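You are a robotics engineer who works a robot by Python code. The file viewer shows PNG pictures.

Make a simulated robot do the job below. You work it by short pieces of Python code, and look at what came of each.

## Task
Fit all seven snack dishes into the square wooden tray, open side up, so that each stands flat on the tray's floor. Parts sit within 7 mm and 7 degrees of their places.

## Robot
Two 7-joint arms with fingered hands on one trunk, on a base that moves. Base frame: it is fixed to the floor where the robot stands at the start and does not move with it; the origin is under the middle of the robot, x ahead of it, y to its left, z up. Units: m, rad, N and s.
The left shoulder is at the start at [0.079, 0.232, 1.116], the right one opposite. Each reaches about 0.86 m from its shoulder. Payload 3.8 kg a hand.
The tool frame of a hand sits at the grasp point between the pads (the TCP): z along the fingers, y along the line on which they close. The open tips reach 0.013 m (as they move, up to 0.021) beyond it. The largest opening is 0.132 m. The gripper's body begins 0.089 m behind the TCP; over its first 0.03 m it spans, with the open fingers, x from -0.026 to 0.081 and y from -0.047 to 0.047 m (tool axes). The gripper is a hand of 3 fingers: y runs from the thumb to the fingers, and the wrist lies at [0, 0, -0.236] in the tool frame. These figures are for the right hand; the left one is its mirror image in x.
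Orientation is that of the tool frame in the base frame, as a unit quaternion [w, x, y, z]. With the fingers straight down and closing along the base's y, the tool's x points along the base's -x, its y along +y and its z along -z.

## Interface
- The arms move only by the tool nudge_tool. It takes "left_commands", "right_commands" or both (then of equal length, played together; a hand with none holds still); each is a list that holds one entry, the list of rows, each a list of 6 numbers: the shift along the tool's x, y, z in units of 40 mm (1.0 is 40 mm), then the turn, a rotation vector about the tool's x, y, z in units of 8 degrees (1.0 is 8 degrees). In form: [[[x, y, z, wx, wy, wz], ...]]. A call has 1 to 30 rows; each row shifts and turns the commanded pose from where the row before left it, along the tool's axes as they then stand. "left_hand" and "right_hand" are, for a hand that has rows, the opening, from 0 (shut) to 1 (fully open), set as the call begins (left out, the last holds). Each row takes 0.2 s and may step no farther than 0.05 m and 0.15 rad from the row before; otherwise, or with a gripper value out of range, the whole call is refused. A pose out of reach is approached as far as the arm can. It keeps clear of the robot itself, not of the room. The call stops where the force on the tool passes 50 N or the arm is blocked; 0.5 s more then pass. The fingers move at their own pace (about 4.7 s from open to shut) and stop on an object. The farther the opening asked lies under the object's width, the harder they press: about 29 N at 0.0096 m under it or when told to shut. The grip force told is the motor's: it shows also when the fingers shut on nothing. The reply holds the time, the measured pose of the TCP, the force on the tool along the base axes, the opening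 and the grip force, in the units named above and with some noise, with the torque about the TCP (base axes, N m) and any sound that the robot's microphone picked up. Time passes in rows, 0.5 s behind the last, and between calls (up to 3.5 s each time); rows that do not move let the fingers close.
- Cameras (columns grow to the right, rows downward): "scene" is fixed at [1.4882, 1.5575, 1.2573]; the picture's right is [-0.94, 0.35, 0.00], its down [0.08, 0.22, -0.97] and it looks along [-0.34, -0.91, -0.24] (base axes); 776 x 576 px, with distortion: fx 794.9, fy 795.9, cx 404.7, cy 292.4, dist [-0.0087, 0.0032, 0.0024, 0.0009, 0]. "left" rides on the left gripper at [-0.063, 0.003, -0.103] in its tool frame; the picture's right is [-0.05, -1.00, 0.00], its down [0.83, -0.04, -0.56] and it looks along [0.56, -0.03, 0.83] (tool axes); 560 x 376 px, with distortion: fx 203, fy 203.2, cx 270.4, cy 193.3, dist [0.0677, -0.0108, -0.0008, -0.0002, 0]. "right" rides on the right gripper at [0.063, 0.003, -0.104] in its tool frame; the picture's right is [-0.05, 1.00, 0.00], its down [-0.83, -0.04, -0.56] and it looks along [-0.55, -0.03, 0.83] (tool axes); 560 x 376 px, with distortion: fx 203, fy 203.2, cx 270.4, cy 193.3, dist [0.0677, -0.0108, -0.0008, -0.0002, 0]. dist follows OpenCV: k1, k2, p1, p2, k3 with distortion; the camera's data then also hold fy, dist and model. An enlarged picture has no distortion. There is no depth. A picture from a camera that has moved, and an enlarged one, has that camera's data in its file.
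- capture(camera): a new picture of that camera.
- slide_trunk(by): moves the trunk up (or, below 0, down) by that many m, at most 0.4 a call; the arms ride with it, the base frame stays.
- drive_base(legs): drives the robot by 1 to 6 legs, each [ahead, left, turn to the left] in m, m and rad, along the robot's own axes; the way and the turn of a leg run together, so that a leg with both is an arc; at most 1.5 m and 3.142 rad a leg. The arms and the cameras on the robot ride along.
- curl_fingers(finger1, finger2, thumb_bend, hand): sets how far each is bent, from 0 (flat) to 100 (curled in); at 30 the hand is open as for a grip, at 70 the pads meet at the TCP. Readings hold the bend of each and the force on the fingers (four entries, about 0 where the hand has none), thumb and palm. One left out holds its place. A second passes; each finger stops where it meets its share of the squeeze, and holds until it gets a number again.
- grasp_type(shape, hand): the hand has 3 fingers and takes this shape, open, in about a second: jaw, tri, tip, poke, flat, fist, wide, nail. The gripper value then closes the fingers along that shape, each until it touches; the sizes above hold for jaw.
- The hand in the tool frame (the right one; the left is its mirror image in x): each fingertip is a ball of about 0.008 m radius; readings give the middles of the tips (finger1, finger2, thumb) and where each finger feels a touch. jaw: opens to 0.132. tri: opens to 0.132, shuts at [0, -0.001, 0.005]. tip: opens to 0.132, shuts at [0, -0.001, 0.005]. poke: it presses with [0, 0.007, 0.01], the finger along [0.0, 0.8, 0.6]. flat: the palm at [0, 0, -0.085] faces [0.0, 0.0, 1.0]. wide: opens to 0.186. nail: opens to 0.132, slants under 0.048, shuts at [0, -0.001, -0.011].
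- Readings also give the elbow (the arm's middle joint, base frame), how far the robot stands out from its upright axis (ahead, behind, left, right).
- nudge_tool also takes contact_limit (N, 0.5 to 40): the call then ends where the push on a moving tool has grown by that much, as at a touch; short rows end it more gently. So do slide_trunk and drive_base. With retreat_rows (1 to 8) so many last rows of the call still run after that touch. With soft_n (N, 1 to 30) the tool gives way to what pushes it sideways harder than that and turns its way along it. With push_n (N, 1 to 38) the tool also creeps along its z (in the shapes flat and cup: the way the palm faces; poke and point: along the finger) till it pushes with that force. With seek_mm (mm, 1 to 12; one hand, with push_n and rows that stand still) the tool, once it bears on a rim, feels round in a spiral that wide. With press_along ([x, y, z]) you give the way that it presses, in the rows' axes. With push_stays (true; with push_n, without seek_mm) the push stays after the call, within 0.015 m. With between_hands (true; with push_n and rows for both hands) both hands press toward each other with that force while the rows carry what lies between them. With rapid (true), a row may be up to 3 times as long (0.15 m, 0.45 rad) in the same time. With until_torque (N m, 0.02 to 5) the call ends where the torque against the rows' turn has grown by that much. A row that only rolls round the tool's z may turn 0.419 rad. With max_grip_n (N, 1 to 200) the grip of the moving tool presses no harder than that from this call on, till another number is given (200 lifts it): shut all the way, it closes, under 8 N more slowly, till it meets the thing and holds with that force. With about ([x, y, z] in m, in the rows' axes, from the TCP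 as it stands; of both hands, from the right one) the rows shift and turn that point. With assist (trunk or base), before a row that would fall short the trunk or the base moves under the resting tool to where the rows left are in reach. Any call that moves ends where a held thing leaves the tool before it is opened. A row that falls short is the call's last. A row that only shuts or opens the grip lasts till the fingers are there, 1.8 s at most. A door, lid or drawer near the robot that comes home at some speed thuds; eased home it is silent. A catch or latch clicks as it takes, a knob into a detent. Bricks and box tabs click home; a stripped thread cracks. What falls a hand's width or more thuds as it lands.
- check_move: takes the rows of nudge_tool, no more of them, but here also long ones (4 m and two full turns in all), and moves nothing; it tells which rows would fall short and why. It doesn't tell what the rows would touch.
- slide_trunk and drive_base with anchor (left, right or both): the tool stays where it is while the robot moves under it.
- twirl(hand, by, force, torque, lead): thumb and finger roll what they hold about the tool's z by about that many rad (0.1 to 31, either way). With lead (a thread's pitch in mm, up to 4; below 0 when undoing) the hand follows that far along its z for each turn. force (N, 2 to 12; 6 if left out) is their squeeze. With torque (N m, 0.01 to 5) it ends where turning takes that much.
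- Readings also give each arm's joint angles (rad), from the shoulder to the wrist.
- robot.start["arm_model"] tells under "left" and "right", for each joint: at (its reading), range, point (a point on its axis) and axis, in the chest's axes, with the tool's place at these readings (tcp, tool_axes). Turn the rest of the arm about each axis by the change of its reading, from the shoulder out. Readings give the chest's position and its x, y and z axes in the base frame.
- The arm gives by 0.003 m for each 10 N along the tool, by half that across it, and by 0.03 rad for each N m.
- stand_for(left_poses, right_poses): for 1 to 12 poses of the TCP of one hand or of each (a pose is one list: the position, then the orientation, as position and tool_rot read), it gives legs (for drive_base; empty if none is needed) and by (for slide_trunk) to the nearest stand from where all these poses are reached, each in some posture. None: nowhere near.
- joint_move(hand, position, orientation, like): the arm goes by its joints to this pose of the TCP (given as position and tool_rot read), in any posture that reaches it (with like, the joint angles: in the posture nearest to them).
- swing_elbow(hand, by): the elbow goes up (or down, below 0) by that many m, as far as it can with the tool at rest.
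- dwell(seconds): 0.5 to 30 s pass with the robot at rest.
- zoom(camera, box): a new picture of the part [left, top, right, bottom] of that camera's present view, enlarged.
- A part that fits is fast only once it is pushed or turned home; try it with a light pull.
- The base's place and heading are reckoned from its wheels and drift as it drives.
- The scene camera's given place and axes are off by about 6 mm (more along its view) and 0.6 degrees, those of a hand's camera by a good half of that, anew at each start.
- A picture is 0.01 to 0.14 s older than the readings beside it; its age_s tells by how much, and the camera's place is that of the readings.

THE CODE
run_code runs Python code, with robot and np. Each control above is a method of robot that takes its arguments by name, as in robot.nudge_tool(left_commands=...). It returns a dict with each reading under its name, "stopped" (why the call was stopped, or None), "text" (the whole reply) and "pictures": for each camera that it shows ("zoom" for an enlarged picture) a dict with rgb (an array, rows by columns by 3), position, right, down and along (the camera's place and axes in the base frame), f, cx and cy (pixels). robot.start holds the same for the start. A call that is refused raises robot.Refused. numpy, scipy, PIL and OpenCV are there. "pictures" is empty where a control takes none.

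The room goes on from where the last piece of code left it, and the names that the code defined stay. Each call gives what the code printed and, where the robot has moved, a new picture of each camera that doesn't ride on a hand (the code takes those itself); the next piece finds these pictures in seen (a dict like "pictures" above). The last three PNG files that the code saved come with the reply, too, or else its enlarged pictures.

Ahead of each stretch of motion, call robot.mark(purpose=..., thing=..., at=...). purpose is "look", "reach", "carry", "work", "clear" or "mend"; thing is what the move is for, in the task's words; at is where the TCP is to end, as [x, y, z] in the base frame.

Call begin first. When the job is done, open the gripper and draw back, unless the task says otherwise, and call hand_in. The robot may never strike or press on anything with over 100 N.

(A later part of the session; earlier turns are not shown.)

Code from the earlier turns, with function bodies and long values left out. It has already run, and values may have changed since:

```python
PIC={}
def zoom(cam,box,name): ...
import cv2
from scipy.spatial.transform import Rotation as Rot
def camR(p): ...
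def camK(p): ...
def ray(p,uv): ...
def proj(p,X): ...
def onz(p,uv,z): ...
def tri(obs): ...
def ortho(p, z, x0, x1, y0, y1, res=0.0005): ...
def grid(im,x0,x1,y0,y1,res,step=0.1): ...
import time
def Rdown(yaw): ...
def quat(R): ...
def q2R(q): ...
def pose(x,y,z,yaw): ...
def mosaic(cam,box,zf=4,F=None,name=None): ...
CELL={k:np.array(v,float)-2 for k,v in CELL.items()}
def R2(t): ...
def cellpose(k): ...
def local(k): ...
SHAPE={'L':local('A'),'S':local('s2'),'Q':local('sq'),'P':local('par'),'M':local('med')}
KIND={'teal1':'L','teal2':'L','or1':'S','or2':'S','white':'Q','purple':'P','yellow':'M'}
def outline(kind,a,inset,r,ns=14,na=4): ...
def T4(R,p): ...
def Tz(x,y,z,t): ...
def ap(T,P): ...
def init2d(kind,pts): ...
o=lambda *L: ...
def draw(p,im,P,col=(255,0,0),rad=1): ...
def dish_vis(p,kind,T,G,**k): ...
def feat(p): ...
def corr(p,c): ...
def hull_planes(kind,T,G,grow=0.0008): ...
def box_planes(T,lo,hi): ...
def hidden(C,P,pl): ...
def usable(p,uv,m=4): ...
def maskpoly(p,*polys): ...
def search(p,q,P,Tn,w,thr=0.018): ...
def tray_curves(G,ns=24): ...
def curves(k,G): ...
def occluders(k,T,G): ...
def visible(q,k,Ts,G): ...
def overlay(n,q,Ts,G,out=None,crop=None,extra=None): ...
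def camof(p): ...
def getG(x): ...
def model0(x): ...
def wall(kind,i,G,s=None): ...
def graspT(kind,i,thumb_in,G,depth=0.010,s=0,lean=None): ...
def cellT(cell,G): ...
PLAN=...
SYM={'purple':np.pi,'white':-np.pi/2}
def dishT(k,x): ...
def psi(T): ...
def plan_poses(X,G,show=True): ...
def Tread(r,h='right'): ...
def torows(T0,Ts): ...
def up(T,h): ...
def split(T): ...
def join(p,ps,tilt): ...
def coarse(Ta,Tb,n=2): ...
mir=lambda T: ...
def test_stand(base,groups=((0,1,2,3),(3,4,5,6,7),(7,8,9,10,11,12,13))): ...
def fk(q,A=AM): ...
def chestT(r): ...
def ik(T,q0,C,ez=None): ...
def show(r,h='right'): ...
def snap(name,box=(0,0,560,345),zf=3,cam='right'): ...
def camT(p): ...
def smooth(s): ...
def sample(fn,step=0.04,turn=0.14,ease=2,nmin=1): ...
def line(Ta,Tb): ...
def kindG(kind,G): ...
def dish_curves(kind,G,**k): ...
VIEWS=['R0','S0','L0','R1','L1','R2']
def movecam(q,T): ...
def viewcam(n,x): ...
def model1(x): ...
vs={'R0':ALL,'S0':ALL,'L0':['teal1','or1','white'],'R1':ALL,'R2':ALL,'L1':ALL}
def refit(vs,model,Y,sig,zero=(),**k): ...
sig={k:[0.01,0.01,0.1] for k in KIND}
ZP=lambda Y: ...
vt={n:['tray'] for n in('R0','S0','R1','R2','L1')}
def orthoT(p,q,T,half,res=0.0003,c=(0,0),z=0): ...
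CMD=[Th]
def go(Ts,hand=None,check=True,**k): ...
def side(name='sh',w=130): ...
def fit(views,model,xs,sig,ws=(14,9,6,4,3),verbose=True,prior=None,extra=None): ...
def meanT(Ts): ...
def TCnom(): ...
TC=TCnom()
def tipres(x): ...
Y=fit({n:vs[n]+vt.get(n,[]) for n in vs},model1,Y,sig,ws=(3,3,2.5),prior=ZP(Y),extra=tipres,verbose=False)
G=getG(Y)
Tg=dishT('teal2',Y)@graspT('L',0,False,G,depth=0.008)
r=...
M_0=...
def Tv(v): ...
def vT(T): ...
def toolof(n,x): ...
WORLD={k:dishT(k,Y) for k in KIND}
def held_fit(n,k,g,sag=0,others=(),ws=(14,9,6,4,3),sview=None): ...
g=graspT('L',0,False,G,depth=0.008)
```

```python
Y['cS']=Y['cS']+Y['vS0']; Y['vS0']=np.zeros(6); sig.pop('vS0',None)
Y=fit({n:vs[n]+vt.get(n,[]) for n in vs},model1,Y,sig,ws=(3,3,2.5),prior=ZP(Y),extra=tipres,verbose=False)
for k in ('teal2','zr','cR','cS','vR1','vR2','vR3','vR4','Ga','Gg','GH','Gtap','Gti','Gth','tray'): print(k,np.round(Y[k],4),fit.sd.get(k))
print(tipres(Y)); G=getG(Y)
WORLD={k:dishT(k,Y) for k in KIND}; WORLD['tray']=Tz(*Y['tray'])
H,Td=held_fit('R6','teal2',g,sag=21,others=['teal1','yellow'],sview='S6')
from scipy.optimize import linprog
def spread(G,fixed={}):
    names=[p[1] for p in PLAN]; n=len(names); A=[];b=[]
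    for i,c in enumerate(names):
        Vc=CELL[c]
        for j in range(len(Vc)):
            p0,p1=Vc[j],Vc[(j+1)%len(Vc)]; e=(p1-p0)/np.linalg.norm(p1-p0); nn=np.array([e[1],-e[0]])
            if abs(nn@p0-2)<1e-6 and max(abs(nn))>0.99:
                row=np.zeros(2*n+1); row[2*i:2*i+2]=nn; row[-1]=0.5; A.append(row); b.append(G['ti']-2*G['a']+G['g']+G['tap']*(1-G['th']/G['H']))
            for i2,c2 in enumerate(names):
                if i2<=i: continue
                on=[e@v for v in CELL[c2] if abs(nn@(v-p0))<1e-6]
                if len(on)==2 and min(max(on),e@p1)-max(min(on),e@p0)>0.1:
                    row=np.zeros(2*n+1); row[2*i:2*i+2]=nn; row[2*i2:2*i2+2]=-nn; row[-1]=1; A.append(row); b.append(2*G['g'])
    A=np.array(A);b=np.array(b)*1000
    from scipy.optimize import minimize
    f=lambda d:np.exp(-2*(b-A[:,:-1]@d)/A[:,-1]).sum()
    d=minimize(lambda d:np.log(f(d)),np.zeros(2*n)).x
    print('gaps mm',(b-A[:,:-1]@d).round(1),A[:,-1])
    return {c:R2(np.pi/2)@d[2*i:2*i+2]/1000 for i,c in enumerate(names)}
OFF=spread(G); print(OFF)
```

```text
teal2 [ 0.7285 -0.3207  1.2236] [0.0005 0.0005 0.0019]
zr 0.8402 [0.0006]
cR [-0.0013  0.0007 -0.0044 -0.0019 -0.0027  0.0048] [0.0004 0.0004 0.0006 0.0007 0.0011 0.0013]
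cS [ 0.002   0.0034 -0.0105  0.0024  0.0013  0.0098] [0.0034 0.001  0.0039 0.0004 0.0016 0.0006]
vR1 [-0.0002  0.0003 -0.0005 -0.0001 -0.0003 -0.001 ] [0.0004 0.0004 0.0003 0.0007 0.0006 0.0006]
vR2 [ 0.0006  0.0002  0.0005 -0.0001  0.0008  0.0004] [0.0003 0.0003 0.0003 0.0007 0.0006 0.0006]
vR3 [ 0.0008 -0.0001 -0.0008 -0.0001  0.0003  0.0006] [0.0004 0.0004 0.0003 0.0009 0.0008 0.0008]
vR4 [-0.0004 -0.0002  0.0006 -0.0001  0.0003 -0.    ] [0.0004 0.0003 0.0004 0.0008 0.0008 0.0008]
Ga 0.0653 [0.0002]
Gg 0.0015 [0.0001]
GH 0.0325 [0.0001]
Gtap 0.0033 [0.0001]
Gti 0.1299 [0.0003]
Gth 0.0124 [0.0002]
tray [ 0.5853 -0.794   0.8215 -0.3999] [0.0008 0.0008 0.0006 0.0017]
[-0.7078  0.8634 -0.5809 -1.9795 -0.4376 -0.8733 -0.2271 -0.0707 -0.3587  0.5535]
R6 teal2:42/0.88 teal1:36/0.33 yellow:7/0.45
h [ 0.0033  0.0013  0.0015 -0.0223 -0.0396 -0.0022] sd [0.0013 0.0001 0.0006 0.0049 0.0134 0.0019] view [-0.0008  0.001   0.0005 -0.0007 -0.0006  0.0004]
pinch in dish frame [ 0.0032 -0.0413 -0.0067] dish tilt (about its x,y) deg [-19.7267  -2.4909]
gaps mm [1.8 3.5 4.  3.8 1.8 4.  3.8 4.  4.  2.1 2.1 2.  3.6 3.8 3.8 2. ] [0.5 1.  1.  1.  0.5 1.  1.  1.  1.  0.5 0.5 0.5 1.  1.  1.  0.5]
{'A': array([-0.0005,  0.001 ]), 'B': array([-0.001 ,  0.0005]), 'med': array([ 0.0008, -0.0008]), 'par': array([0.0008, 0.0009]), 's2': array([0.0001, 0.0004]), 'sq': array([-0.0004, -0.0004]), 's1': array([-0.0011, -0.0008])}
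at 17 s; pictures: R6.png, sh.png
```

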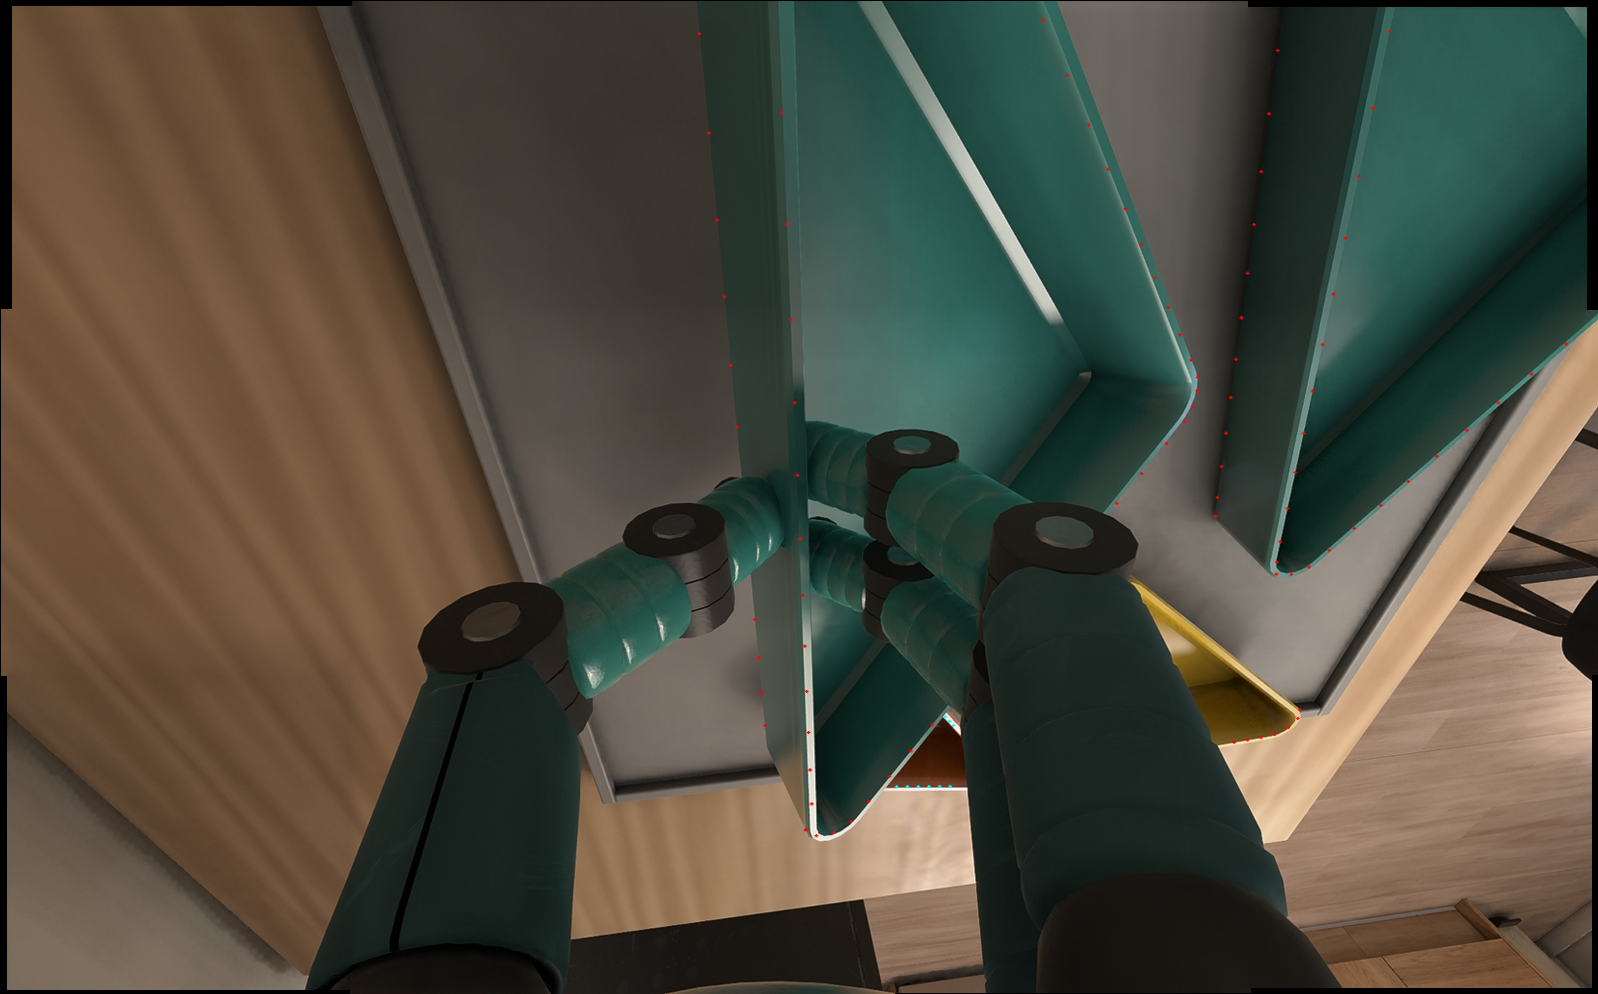

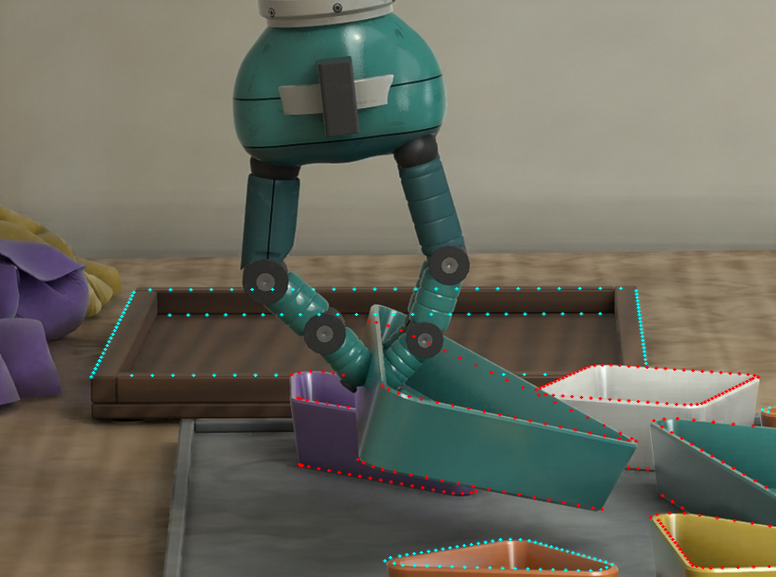

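```python
def outline(kind,a,inset,r,ns=None,na=4):
    V=SHAPE[kind]*a; n=len(V); E=np.roll(V,-1,0)-V; Ln=np.linalg.norm(E,axis=1)/a; E/=np.linalg.norm(E,axis=1)[:,None]; N=np.c_[E[:,1],-E[:,0]]
    C=np.array([np.linalg.solve(np.array([N[i-1],N[i]]),[N[i-1]@V[i]-inset-r,N[i]@V[i]-inset-r]) for i in range(n)])
    P=[];NN=[]
    for i in range(n):
        a0=np.arctan2(N[i-1][1],N[i-1][0]); d=(np.arctan2(N[i][1],N[i][0])-a0)%(2*np.pi); m_=ns or int(round(Ln[i]*9))
        an=a0+d*(np.arange(na)+.5)/na; m=np.c_[np.cos(an),np.sin(an)]; P.append(C[i]+r*m); NN.append(m)
        s=((np.arange(m_)+.5)/m_)[:,None]; P.append(C[i]*(1-s)+C[(i+1)%n]*s+r*N[i]); NN.append(np.tile(N[i],(m_,1)))
    return np.vstack(P),np.vstack(NN)
def visible(q,k,Ts,G):
    P,Tn,W,Yy=curves(k,G); T=Ts[k]; P=ap(T,P); Tn=Tn@T[:3,:3].T; W=W@T[:3,:3].T
    v=q['position']-P; c=(v*W).sum(1)/np.linalg.norm(v,axis=1)
    if k=='tray': ok=((Yy<2)&(c<-0.02))|((Yy==2)&(c>0.15))
    else:
        uv=proj(q,P); t=proj(q,P+Tn*2e-4)-uv; t/=np.linalg.norm(t,axis=1)[:,None]+1e-12; d=proj(q,P+np.cross(Tn,T[:3,2])*G['t'])-uv
        wide=np.abs(t[:,0]*d[:,1]-t[:,1]*d[:,0])>6
        ok=((Yy==0)&(c<-0.02))|((Yy==1)&(c>0.1))|((Yy==2)&(c>0.1))|((Yy<2)&wide)
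    for k2,T2 in Ts.items():
        if k2!=k or k=='tray':
            for pl in occluders(k2,T2,G): ok&=~hidden(q['position'],P,pl)
    return P,Tn,Yy,ok
def score(n,q,Ts,ks):
    tot=0
    for k in ks:
        P,Tn,Yy,ok=visible(q,k,Ts,G); P=P[ok];Tn=Tn[ok]
        if not len(P): continue
        uv=proj(q,P); t=proj(q,P+Tn*2e-4)-uv; t/=np.linalg.norm(t,axis=1)[:,None]+1e-12; nn=np.c_[t[:,1],-t[:,0]]
        S=(uv[:,None,:]+nn[:,None,:]*np.array([-2,2.])[None,:,None]).astype(np.float32)
        v=cv2.remap(feat(PIC[n]),S[...,0],S[...,1],cv2.INTER_LINEAR,borderMode=cv2.BORDER_REPLICATE)
        tot+=(np.minimum(np.linalg.norm(v[:,1]-v[:,0],axis=1),0.5)*usable(PIC[n],uv)*(((P-q['position'])@q['along'])>0.02)).sum()
    return tot
rng=np.random.default_rng(0)
def msfit(views,m,x,s,N=14,ws=(12,7,4,3),jit=0.6):
    best=[]
    for j in range(N):
        xs=dict(x)
        if j:
            for k in s: xs[k]=x[k]+rng.normal(size=np.shape(x[k]))*np.array(s[k])*jit
        xx=fit(views,m,xs,s,ws=ws,verbose=False,prior=x); V=m(xx)[1]
        best.append((sum(score(n,*V[n],ks) for n,ks in views.items()),j,xx))
    best.sort(reverse=True); print('scores',[round(b[0],1) for b in best[:6]],end=' ')
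    return fit(views,m,best[0][2],s,ws=(3,2.5),prior=x)
def held_fit(n,k,g,sag=0,others=(),sview=None,hs=(.002,.001,.002,.05,.02,.02),N=14):
    H0=Tv(np.r_[0,0,0.004,np.radians(sag),0,0])@Tv(np.r_[0,0,-0.004,0,0,0])@np.linalg.inv(g)
    def m(x):
        Ts=dict(WORLD); Ts[k]=toolof(n,x)@Tv(x['h'])@H0
        V={n:(viewcam(n,x),Ts)}
        if sview: V[sview]=(viewcam(sview,x),Ts)
        return G,V
    x=dict(Y); x['h']=np.zeros(6); x['v'+n]=np.zeros(6)
    x=msfit({n:[k]},m,x,{'h':list(hs)},N=N); sd=fit.sd['h']
    if others: x=msfit({n:list(others)},m,x,{'v'+n:[.0015]*3+[.003]*3},N=8,ws=(7,4,3))
    H=Tv(x['h'])@H0; V=m(x)[1]; overlay(n,*V[n],G,out=n+'.png')
    if sview: overlay(sview,*V[sview],G,out='sh.png')
    Td=V[n][1][k]
    print('h',x['h'],'sd',sd,'view',x['v'+n]); print('pinch in dish frame',ap(np.linalg.inv(H),[0,0,0.004]),'dish tilt (about its x,y) deg',np.degrees([np.arcsin(Td[2,1]),-np.arcsin(Td[2,0])]))
    Y['v'+n]=x['v'+n]
    return H,Td
H,Td=held_fit('R6','teal2',g,sag=20,others=['teal1','yellow'],sview='S6')
def clearance(k,T,skip=()):
    P=dish_curves(KIND[k],G)[0]; P=ap(T,P); out={}
    for k2,T2 in WORLD.items():
        if k2==k or k2 in skip: continue
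        d=min(((P@W.T-dd).max(1)).min() for W,dd in occluders(k2,T2,G))
        W,dd=hull_planes(KIND[k],T,G,0); d=min(d,((ap(T2,curves(k2,G)[0])@W.T-dd).max(1)).min()); out[k2]=d
    out['floor']=P[:,2].min()-0.809
    kk=min(out,key=out.get); return kk,round(out[kk]*1000,1)
def arc(Ta,Tb,za,zb,pa=None,pb=None):
    (a,ta),(b,tb)=split(Ta),split(Tb)
    if pa is not None: a+=2*np.pi*round((np.radians(pa)-a)/2/np.pi)
    if pb is not None: b+=2*np.pi*round((np.radians(pb)-b)/2/np.pi)
    P0,P3=Ta[:3,3],Tb[:3,3]; P1=np.r_[P0[:2],za]; P2=np.r_[P3[:2],zb]
    def f(s):
        h=smooth(s); return join((1-s)**3*P0+3*s*(1-s)**2*P1+3*s*s*(1-s)*P2+s**3*P3,a*(1-h)+b*h,ta*(1-h)+tb*h)
    return f
def target(k):
    cell=[p[1] for p in PLAN if p[0]==k][0]
    return WORLD['tray']@Tz(*OFF[cell],0,0)@cellT(cell,G)@Tz(0,0,0,SYM.get(k,0))
Tp=target('teal2')@g; Th=up(Tp,0.055)
path=sample(arc(CMD[0],Th,0.97,0.96),step=0.028,turn=0.10,ease=3)
print(Tp[:3,3],len(path),[clearance('teal2',T@H) for T in path])
print(robot.check_move(right_commands=[torows(CMD[0],path+[Tp])])['text'])
```

```text
scores [np.float32(48.9), np.float32(39.2), np.float32(38.5), np.float32(37.8), np.float32(36.9), np.float32(36.3)] R6 teal2:142/0.33
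scores [np.float32(61.1), np.float32(61.0), np.float32(60.9), np.float32(53.2), np.float32(53.0), np.float32(52.3)] R6 teal1:109/0.32 yellow:51/0.69
h [ 0.0024  0.0031 -0.0034  0.0377 -0.0071  0.002 ] sd [0.0004 0.0001 0.0002 0.0016 0.0045 0.0008] view [-0.0008  0.0002  0.     -0.0009 -0.002   0.0005]
pinch in dish frame [ 0.0023 -0.0404 -0.0117] dish tilt (about its x,y) deg [-22.2453  -0.6188]
[ 0.6346 -0.676   0.8383] 19 [('floor', np.float64(26.0)), ('purple', np.float64(33.9)), ('purple', np.float64(34.8)), ('purple', np.float64(34.6)), ('purple', np.float64(34.1)), ('purple', np.float64(34.8)), ('white', np.float64(35.5)), ('white', np.float64(32.1)), ('white', np.float64(31.7)), ('white', np.float64(36.7)), ('white', np.float64(40.5)), ('tray', np.float64(44.2)), ('tray', np.float64(42.7)), ('tray', np.float64(47.2)), ('tray', np.float64(45.1)), ('floor', np.float64(45.3)), ('floor', np.float64(34.5)), ('floor', np.float64(23.5)), ('floor', np.float64(16.7))]
every row is in reach
right fingertips at the last pose, as now bent (base frame): [[0.642, -0.689, 0.834], [0.62, -0.679, 0.834], [0.637, -0.671, 0.836]]
at 17 s; pictures: scene, R6.png, sh.png
```

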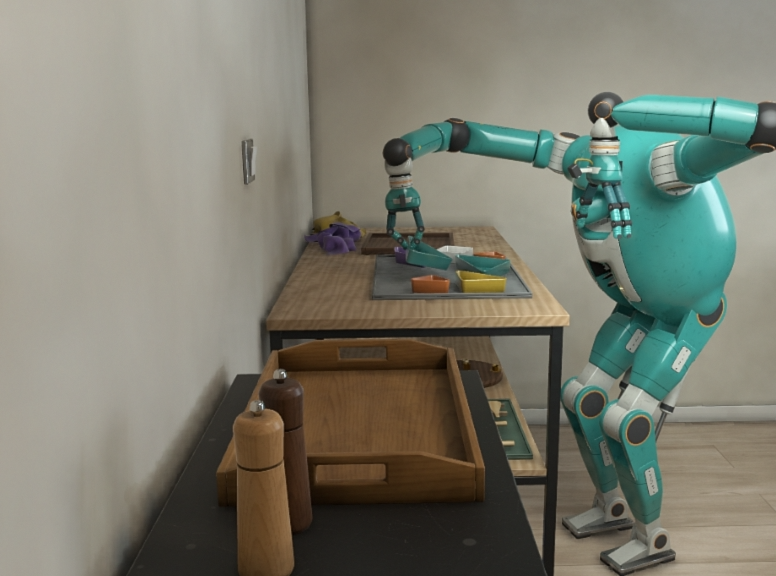

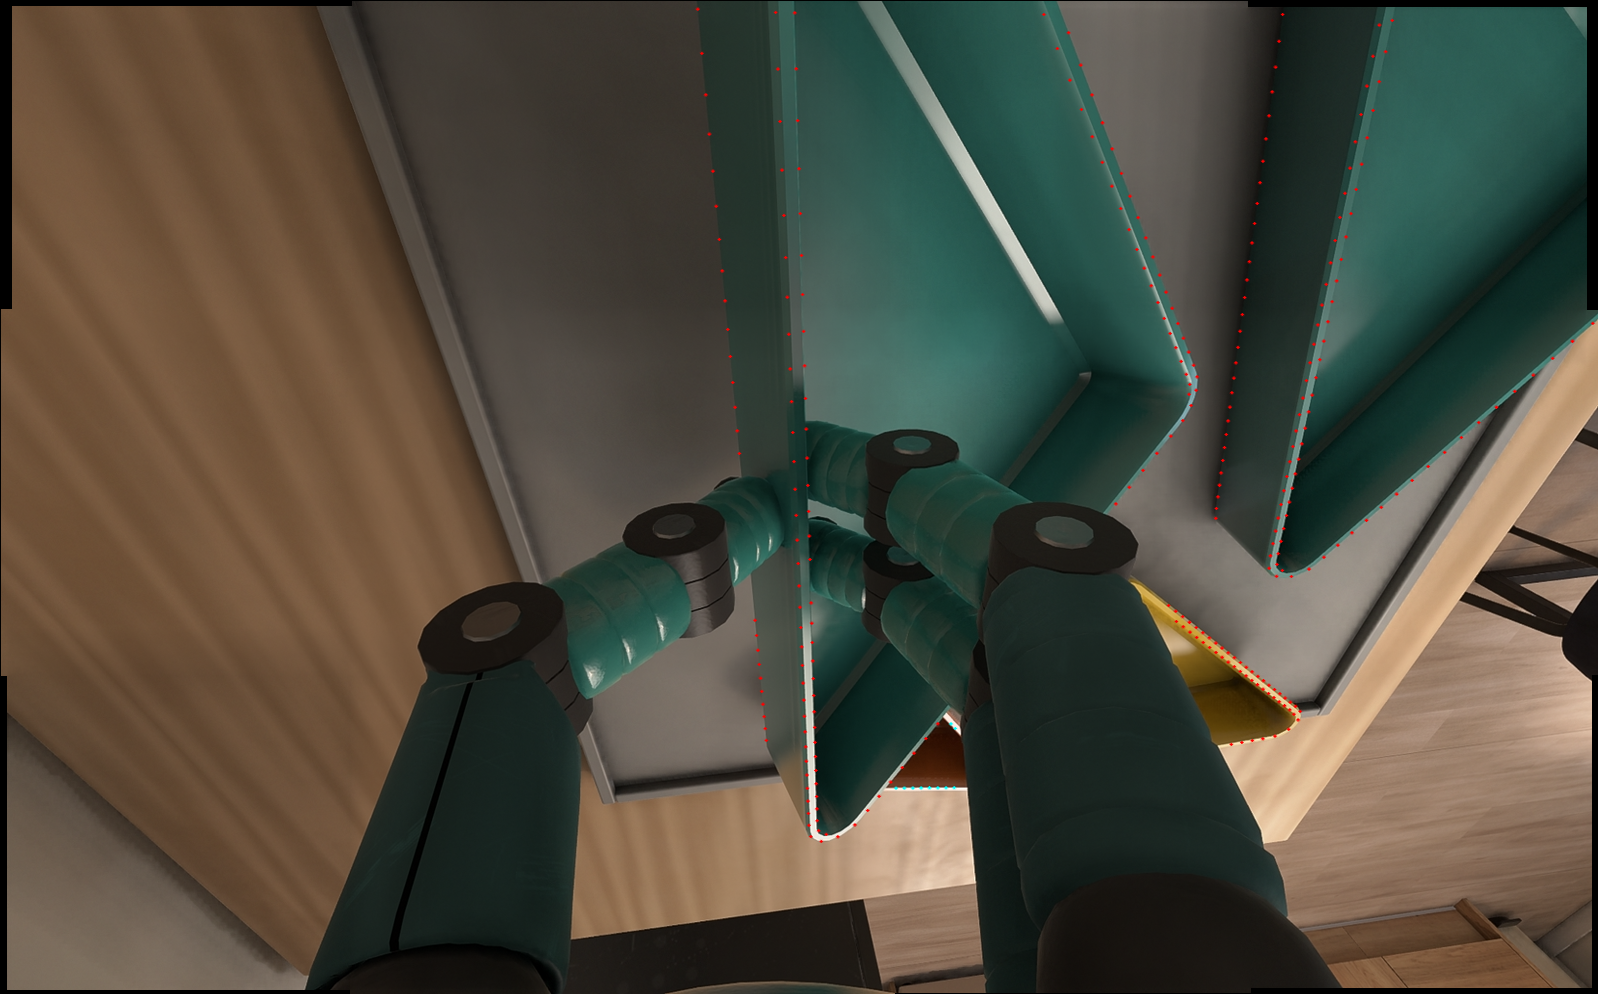

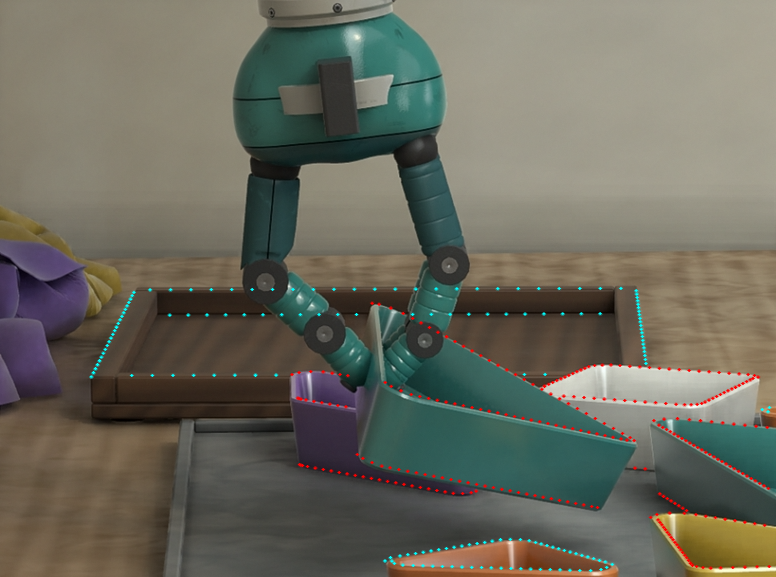

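```python
robot.mark(purpose='carry',thing='large teal snack dish',at=[float(v) for v in Tp[:3,3]])
r=go(path)
snap('R7'); maskpoly(PIC['R7'],*M_0); side(); PIC['S7']=PIC['sh']
H7,Td=held_fit('R7','teal2',np.linalg.inv(H),others=['tray','purple'],sview='S7',hs=(.001,.001,.002,.03,.02,.01))
```

```text
t 21.4 stopped: None | p [ 0.635  -0.6764  0.8934] psi 247.14 tilt [-5.87 -0.1 ] | F [0.0, 0.3, -2.5] M [0.12, -0.03, 0.01] | w 0.0007 grip 29.1 [14.6, 14.4, 0.0, 0.1, 28.1, 0.0] | q [1.81, 1.759, -1.517, 1.663, -1.412, 1.447, -0.871] chest [0.2059, -0.1764, 1.0988]
    {'right_touch': [[0.0122, 0.0037, 0.0027], [-0.0112, 0.0041, 0.0036], [0.0001, -0.0015, 0.0045]], "right joints allow a turn about the tool's z of": [3.84, -2.094]}
    rows 19 off aim mm [ 0.4 -0.4  0.1] deg [ 0.   -0.09 -0.05]
scores [np.float32(57.7), np.float32(57.7), np.float32(57.6), np.float32(57.6), np.float32(57.6), np.float32(57.6)] R7 teal2:130/0.44
scores [np.float32(59.7), np.float32(54.8), np.float32(54.6), np.float32(51.3), np.float32(50.1), np.float32(49.8)] R7 tray:52/0.35 purple:125/0.63
h [-0.0005  0.0001 -0.0011  0.022   0.0165  0.0016] sd [0.0004 0.     0.0002 0.0016 0.0045 0.0008] view [ 0.0011 -0.0012  0.001   0.002   0.0003 -0.004 ]
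pinch in dish frame [ 0.002  -0.0399 -0.0126] dish tilt (about its x,y) deg [-23.4857   0.3688]
at 21 s; pictures: scene, R7.png, sh.png
```

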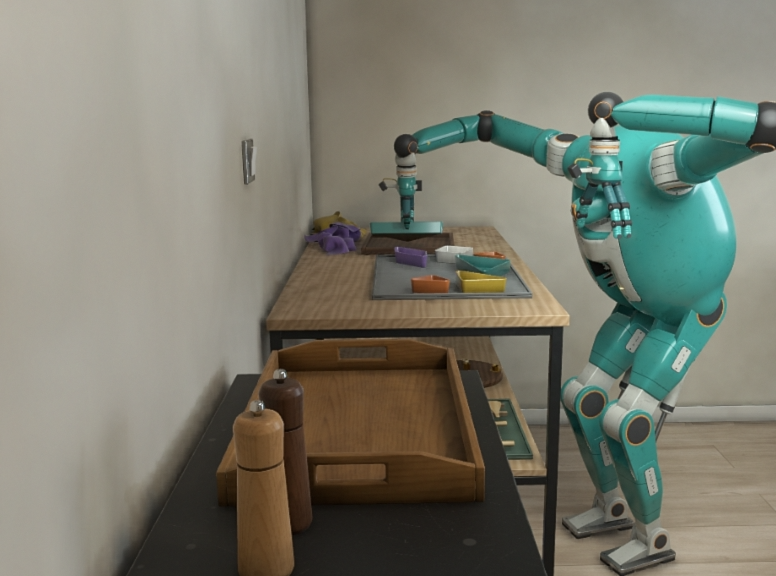

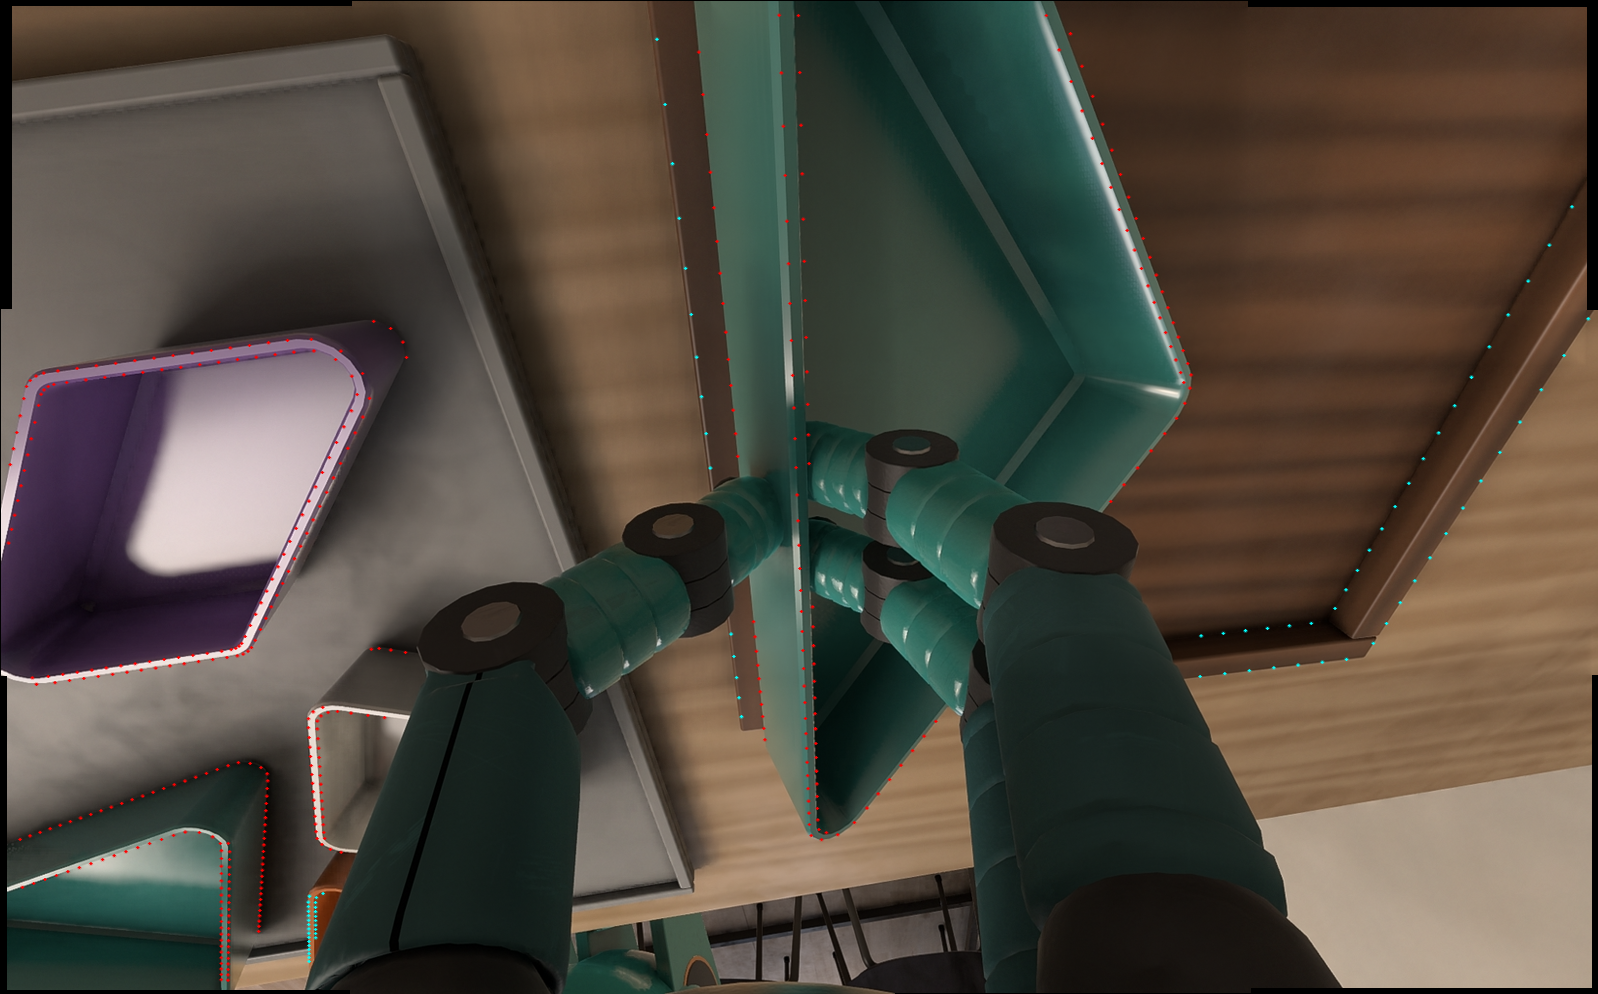

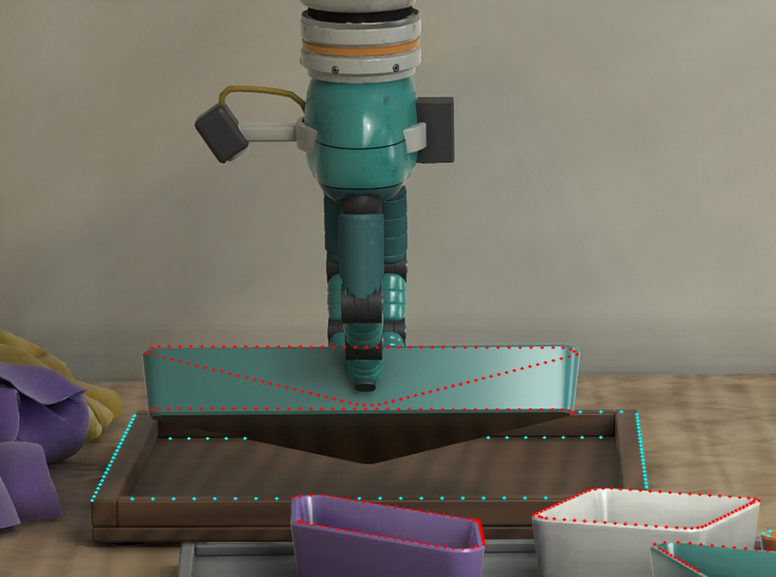

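```python
_vis=visible
def visible(q,k,Ts,G):
    P,Tn,Yy,ok=_vis(q,k,Ts,G); T=Ts[k]
    if k!='tray' and (q['position']-T[:3,3])@T[:3,2]<0:
        front=((q['position']-P)*np.cross(Tn,T[:3,2])).sum(1)>0; ok=((Yy==0)&front)|(Yy==2)
    return P,Tn,Yy,ok
BASE={k:k for k in KIND}; BASE['tray']='tray'
STATE={n:dict(BASE) for n in VIEWS}; USE={n:vs[n]+vt.get(n,[]) for n in vs}; HB={}
def objT(key,x):
    if key.startswith('tray'): return Tz(*x[key])
    if key.startswith('h_'): return toolof(key[2:],x)@Tv(x[key])@HB[key]
    if key.startswith('p_'): return Tz(x[key][0],x[key][1],float(x['zp']),x[key][2])
    return dishT(key,x)
_cache={}
def model(x,names=None):
    cc={}; V={}
    for n in names or STATE:
        for key in STATE[n].values():
            if key not in cc: cc[key]=objT(key,x)
        V[n]=(viewcam(n,x),{k:cc[key] for k,key in STATE[n].items()})
    return getG(x),V
def addview(n,use,held=None,s=None):
    STATE[n]=dict(BASE); USE[n]=list(use); Y.setdefault('v'+n,np.zeros(6)); sig['v'+n]=[.0007]*3+[.0012]*3
    if held:
        k,H=held; key='h_'+n; HB[key]=H; Y[key]=np.zeros(6); sig[key]=[.003]*3+[.03]*3; STATE[n][k]=key
        if s: STATE[s]=STATE[n]; USE[s]=[k]
Y['zp']=np.array(Y['tray'][2]-G['th']+G['H'])
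addview('R6',['teal2','teal1','yellow'],('teal2',H),'S6'); addview('R7',['teal2','teal1','purple','white','tray'],('teal2',H7),'S7')
def bundle(names=None,ws=(4,3,2.5),keys=('zr','cR','cS','Ga','Gg','Gr','Gt','GH','Gtap','Grb','Gti','Gto','Gth','tray')):
    global Y,G
    names=names or list(USE); used={key for n in names for key in STATE[n].values()}
    s={k:v for k,v in sig.items() if not((k[0]=='v' and k[1:] not in names) or (k[:2] in('h_','p_') and k not in used))}
    Y=fit({n:USE[n] for n in names},lambda x:model(x,names),Y,s,ws=ws,prior=ZP(Y),extra=tipres); G=getG(Y)
    for k in list(keys)+['v'+n for n in names if 'v'+n in s]: print(k,np.round(Y[k],4),fit.sd.get(k))
    for k,key in BASE.items(): WORLD[k]=objT(key,Y)
t=time.time(); bundle(ws=(5,4,3,2.5)); print(time.time()-t,tipres(Y))
V=model(Y)[1]; overlay('R7',*V['R7'],G,out='R7.png'); overlay('S7',*V['S7'],G,out='sh.png')
H7=Tv(Y['h_R7'])@HB['h_R7']; print(ap(np.linalg.inv(H7),[0,0,.004]),'tool vs aim',toolof('R7',Y)[:3,3]-CMD[0][:3,3],vT(np.linalg.inv(CMD[0])@toolof('R7',Y)))
```

```text
R0 teal1:153/0.30 teal2:150/0.29 or1:74/0.23 or2:51/0.44 white:98/0.18 purple:109/0.15 yellow:53/0.25 tray:85/0.26
S0 teal1:114/0.32 teal2:64/0.66 or1:55/0.77 or2:78/0.51 white:71/0.29 purple:74/0.51 yellow:115/0.29 tray:110/0.38
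L0 teal1:79/0.13 or1:81/0.14 white:21/0.08
R1 teal1:91/0.16 teal2:55/0.32 or1:61/0.20 or2:4/0.20 white:70/0.37 purple:114/0.14 yellow:64/0.32 tray:120/0.23
R2 teal1:89/0.13 teal2:10/0.50 or1:60/0.29 or2:43/0.31 white:60/0.64 purple:77/0.22 yellow:94/0.29 tray:101/0.17
L1 teal1:60/0.81 teal2:42/0.17 or1:78/0.17 white:87/0.24 purple:99/0.34 yellow:72/0.29 tray:46/0.40
R3 teal1:110/0.42 teal2:98/0.69 or2:49/0.28
R4 teal1:66/0.20 teal2:126/0.21 or2:46/0.60 yellow:62/0.45
R6 teal2:146/0.32 teal1:101/0.28 yellow:10/2.27
S6 teal2:88/0.48
R7 teal2:145/0.20 teal1:92/0.29 purple:117/0.17 white:43/0.14 tray:51/0.39
S7 teal2:140/0.79
zr 0.8405 [0.0006]
cR [-0.0007  0.0007 -0.0036 -0.0013 -0.0034  0.0039] [0.0003 0.0004 0.0005 0.0006 0.0008 0.001 ]
cS [ 0.0045  0.0028 -0.0058  0.0023  0.0005  0.0103] [0.0029 0.0009 0.0033 0.0003 0.0013 0.0006]
Ga 0.0651 [0.0001]
Gg 0.0018 [0.0001]
Gr 0.0103 [0.0001]
Gt 0.0021 [0.]
GH 0.033 [0.0001]
Gtap 0.0031 [0.0001]
Grb 0.0074 [0.0002]
Gti 0.1298 [0.0002]
Gto 0.1421 [0.0002]
Gth 0.0127 [0.0002]
tray [ 0.5855 -0.7934  0.8219 -0.4   ] [0.0005 0.0005 0.0006 0.0013]
vR0 [-0.0001 -0.0001  0.0003  0.0002 -0.0004  0.0003] [0.0005 0.0004 0.0004 0.0006 0.0006 0.0007]
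vL0 [-0.0001 -0.0001  0.0001 -0.0001 -0.0001  0.    ] [0.0005 0.0005 0.0005 0.0009 0.0008 0.0009]
vR1 [-0.      0.0004 -0.0006 -0.0006 -0.0005 -0.0005] [0.0004 0.0003 0.0003 0.0007 0.0006 0.0005]
vR2 [ 0.0007  0.0003  0.0004 -0.0004  0.0007  0.0009] [0.0003 0.0003 0.0003 0.0007 0.0006 0.0005]
vL1 [ 0.0001  0.0001 -0.0002 -0.0001  0.0001  0.0001] [0.0004 0.0004 0.0005 0.0009 0.0008 0.0009]
vR3 [ 0.0007 -0.0003 -0.0011  0.      0.0004  0.0013] [0.0003 0.0003 0.0003 0.0008 0.0007 0.0007]
vR4 [-0.0002 -0.0002  0.0005 -0.0003  0.0003 -0.0002] [0.0003 0.0003 0.0003 0.0007 0.0007 0.0006]
vR6 [-0.0004  0.0004  0.0005 -0.0002 -0.0006  0.0003] [0.0004 0.0004 0.0004 0.001  0.0009 0.001 ]
vR7 [ 0.0004 -0.0005  0.0007  0.0015  0.0005 -0.0024] [0.0005 0.0005 0.0004 0.0009 0.0007 0.0006]
12.864879846572876 [-0.6097  1.046  -0.5882 -1.7734 -0.8762 -0.927  -0.6333  0.0351 -1.0551  0.571 ]
[ 0.0024 -0.0407 -0.0118] tool vs aim [ 0.0025 -0.0005 -0.0017] [ 0.0025 -0.0007  0.0016  0.0002 -0.0034 -0.0016]
at 21 s; pictures: R7.png, sh.png
```

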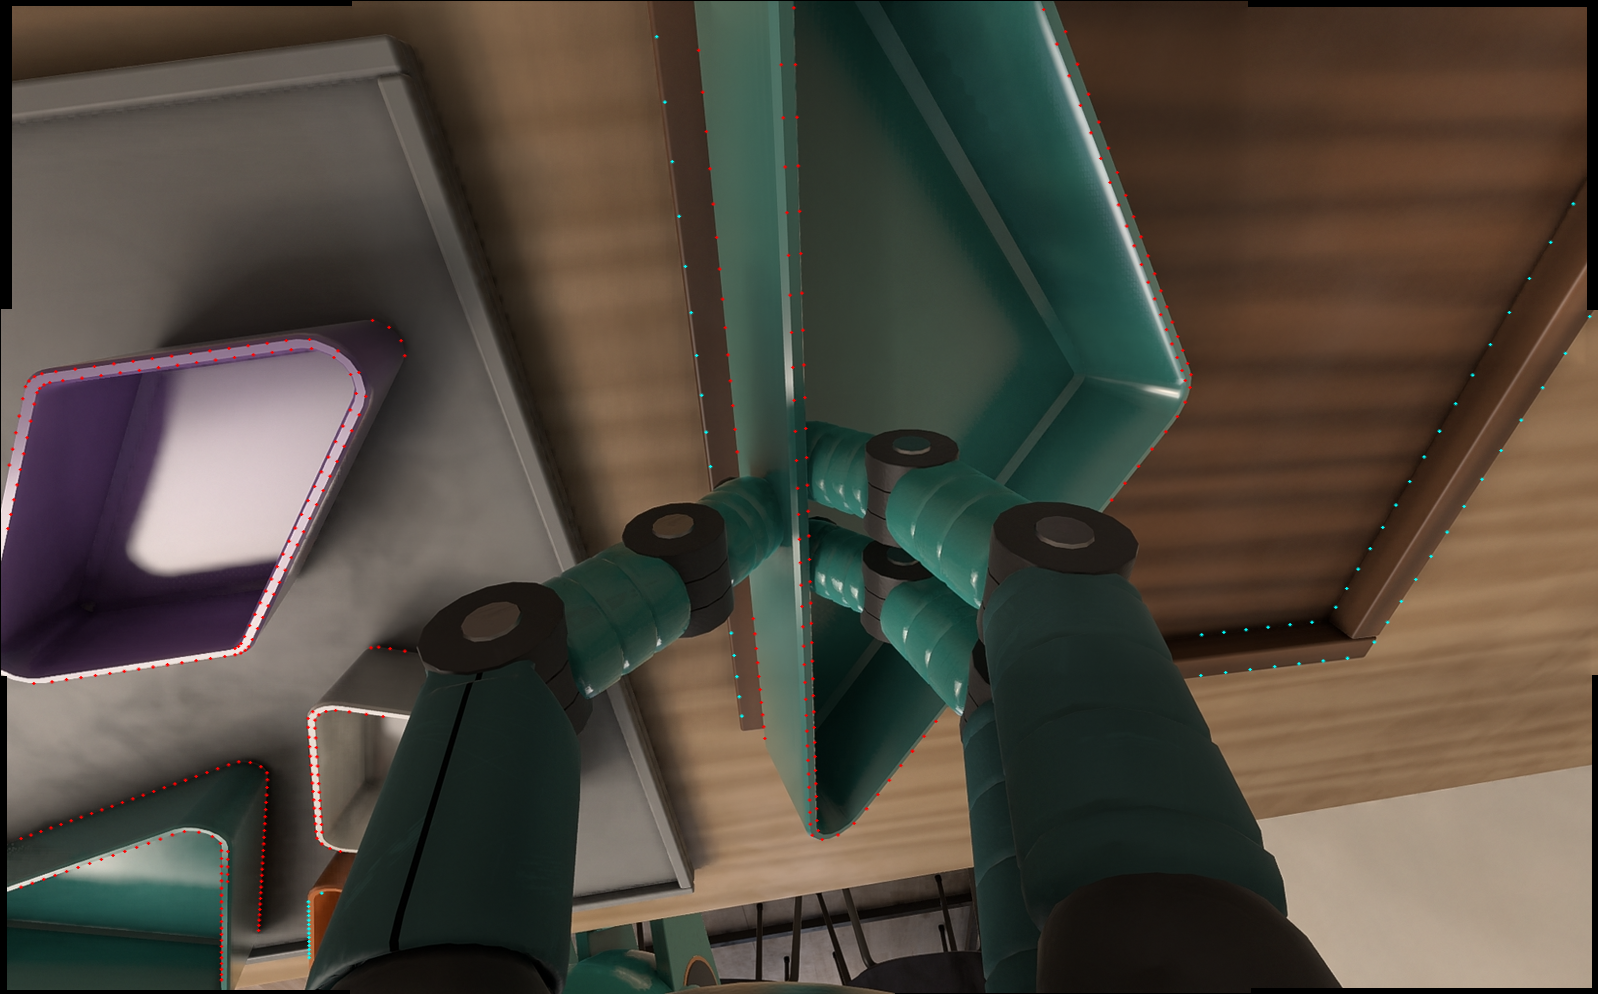

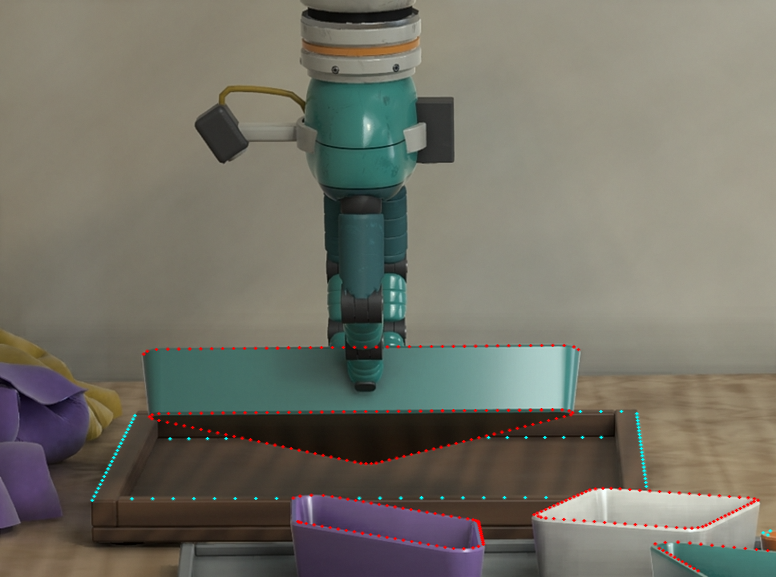

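```python
def flatten(Td,piv):
    z=Td[:3,2]; ax=np.cross(z,[0,0,1.]); R=Rot.from_rotvec(ax/np.linalg.norm(ax)*np.arccos(np.clip(z[2],-1,1))).as_matrix(); return T4(R,piv-R@piv)@Td
def place_aim(n,k,H,level=False,tgt=None):
    Tt=toolof(n,Y); Td=Tt@H; tgt=target(k) if tgt is None else tgt
    Tf=Td if level else flatten(Td,ap(Tt,[0,0,0.004]))
    Tn=tgt@np.linalg.inv(Tf)@Tt; print('move mm',((Tn[:3,3]-Tt[:3,3])*1000).round(1),'turn deg',np.degrees(vT(np.linalg.inv(Tt)@Tn)[3:]).round(2))
    return CMD[0]@np.linalg.inv(Tt)@Tn
def descent(Ta,Tb,fast=0.005,slow=0.0015,tail=0.006,frac=0.35):
    h=Ta[2,3]-Tb[2,3]; tail=min(tail,h); n1=int(np.ceil((h-tail)/fast)); n2=max(1,int(np.ceil(tail/slow)))
    hs=np.r_[np.linspace(h,tail,n1+1)[1:],np.linspace(tail,0,n2+1)[1:]]; d=vT(np.linalg.inv(Ta)@up(Tb,h))
    out=[]
    for x in hs:
        T=Ta@Tv(d*smooth(min(1,(h-x)/(h*frac)))); T[2,3]=Tb[2,3]+x; out.append(T)
    return out
OFF=spread(G)
Tp=place_aim('R7','teal2',H7)
robot.mark(purpose='carry',thing='large teal snack dish',at=[float(v) for v in Tp[:3,3]])
r=go(descent(CMD[0],up(Tp,0.001)),contact_limit=6)
snap('R8'); maskpoly(PIC['R8'],*M_0); side(); PIC['S8']=PIC['sh']
H8,Td=held_fit('R8','teal2',graspT('L',0,False,G,depth=0.0105,s=0.002),sag=1,others=['tray','purple'],sview='S8',hs=(.001,.001,.002,.02,.01,.01),N=20)
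def err(k,Td):
    e=np.linalg.inv(WORLD['tray']); a,b=e@Td,e@target(k); print(k,'off its aim in the tray frame: mm',((a[:3,3]-b[:3,3])*1000).round(1),'deg',np.degrees(Rot.from_matrix(a[:3,:3]@b[:3,:3].T).as_rotvec()).round(2))
err('teal2',Td)
```

```text
gaps mm [2.2 4.2 4.7 4.5 2.2 4.7 4.5 4.7 4.7 2.4 2.4 2.3 4.3 4.5 4.5 2.3] [0.5 1.  1.  1.  0.5 1.  1.  1.  1.  0.5 0.5 0.5 1.  1.  1.  0.5]
move mm [ -4.1   3.  -57.2] turn deg [ 0.    0.01 -0.1 ]
t 24.2 stopped: stopped in row 11 (right hand): the force on the tool changed by as much as was asked; the commanded pose now lies on the row's line, as far along as the tool got | p [ 0.6314 -0.6724  0.8506] psi 247.03 tilt [-6.   -0.18] | F [-0.3, -0.8, -0.6] M [0.02, -0.02, -0.03] | w 0.0007 grip 28.5 [13.9, 13.7, 0.0, 0.0, 27.5, 0.0] | q [1.817, 1.738, -1.641, 1.691, -1.431, 1.326, -0.838] chest [0.2058, -0.1764, 1.0983]
    {'right_touch': [[0.0109, 0.001, 0.0042], [-0.0115, 0.0019, 0.0037], [0.0002, -0.0005, 0.0042]], "right joints allow a turn about the tool's z of": [3.84, -2.094], 'stopped in row 11 (right hand)': "the force on the tool changed by as much as was asked; the commanded pose now lies on the row's line, as far along as the tool got"}
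    rows 15 off aim mm [ 0.7  0.6 13.5] deg [-0.13 -0.2   0.16]
scores [np.float32(30.4), np.float32(30.4), np.float32(30.3), np.float32(30.3), np.float32(30.3), np.float32(30.2)] R8 teal2:72/0.83
scores [np.float32(48.0), np.float32(44.5), np.float32(41.9), np.float32(41.7), np.float32(40.2), np.float32(39.8)] R8 tray:33/0.36 purple:98/0.17
h [ 0.0007  0.0002 -0.0009  0.0343  0.0093  0.0156] sd [0.0003 0.0001 0.0005 0.0047 0.0054 0.0014] view [-0.0002 -0.002   0.0001 -0.0013  0.0011 -0.0004]
pinch in dish frame [ 0.0027 -0.0391 -0.0107] dish tilt (about its x,y) deg [-2.1849  0.2907]
teal2 off its aim in the tray frame: mm [-0.9  2.4 13.4] deg [ 2.18 -0.31 -0.84]
at 24 s; pictures: scene, R8.png, sh.png
```

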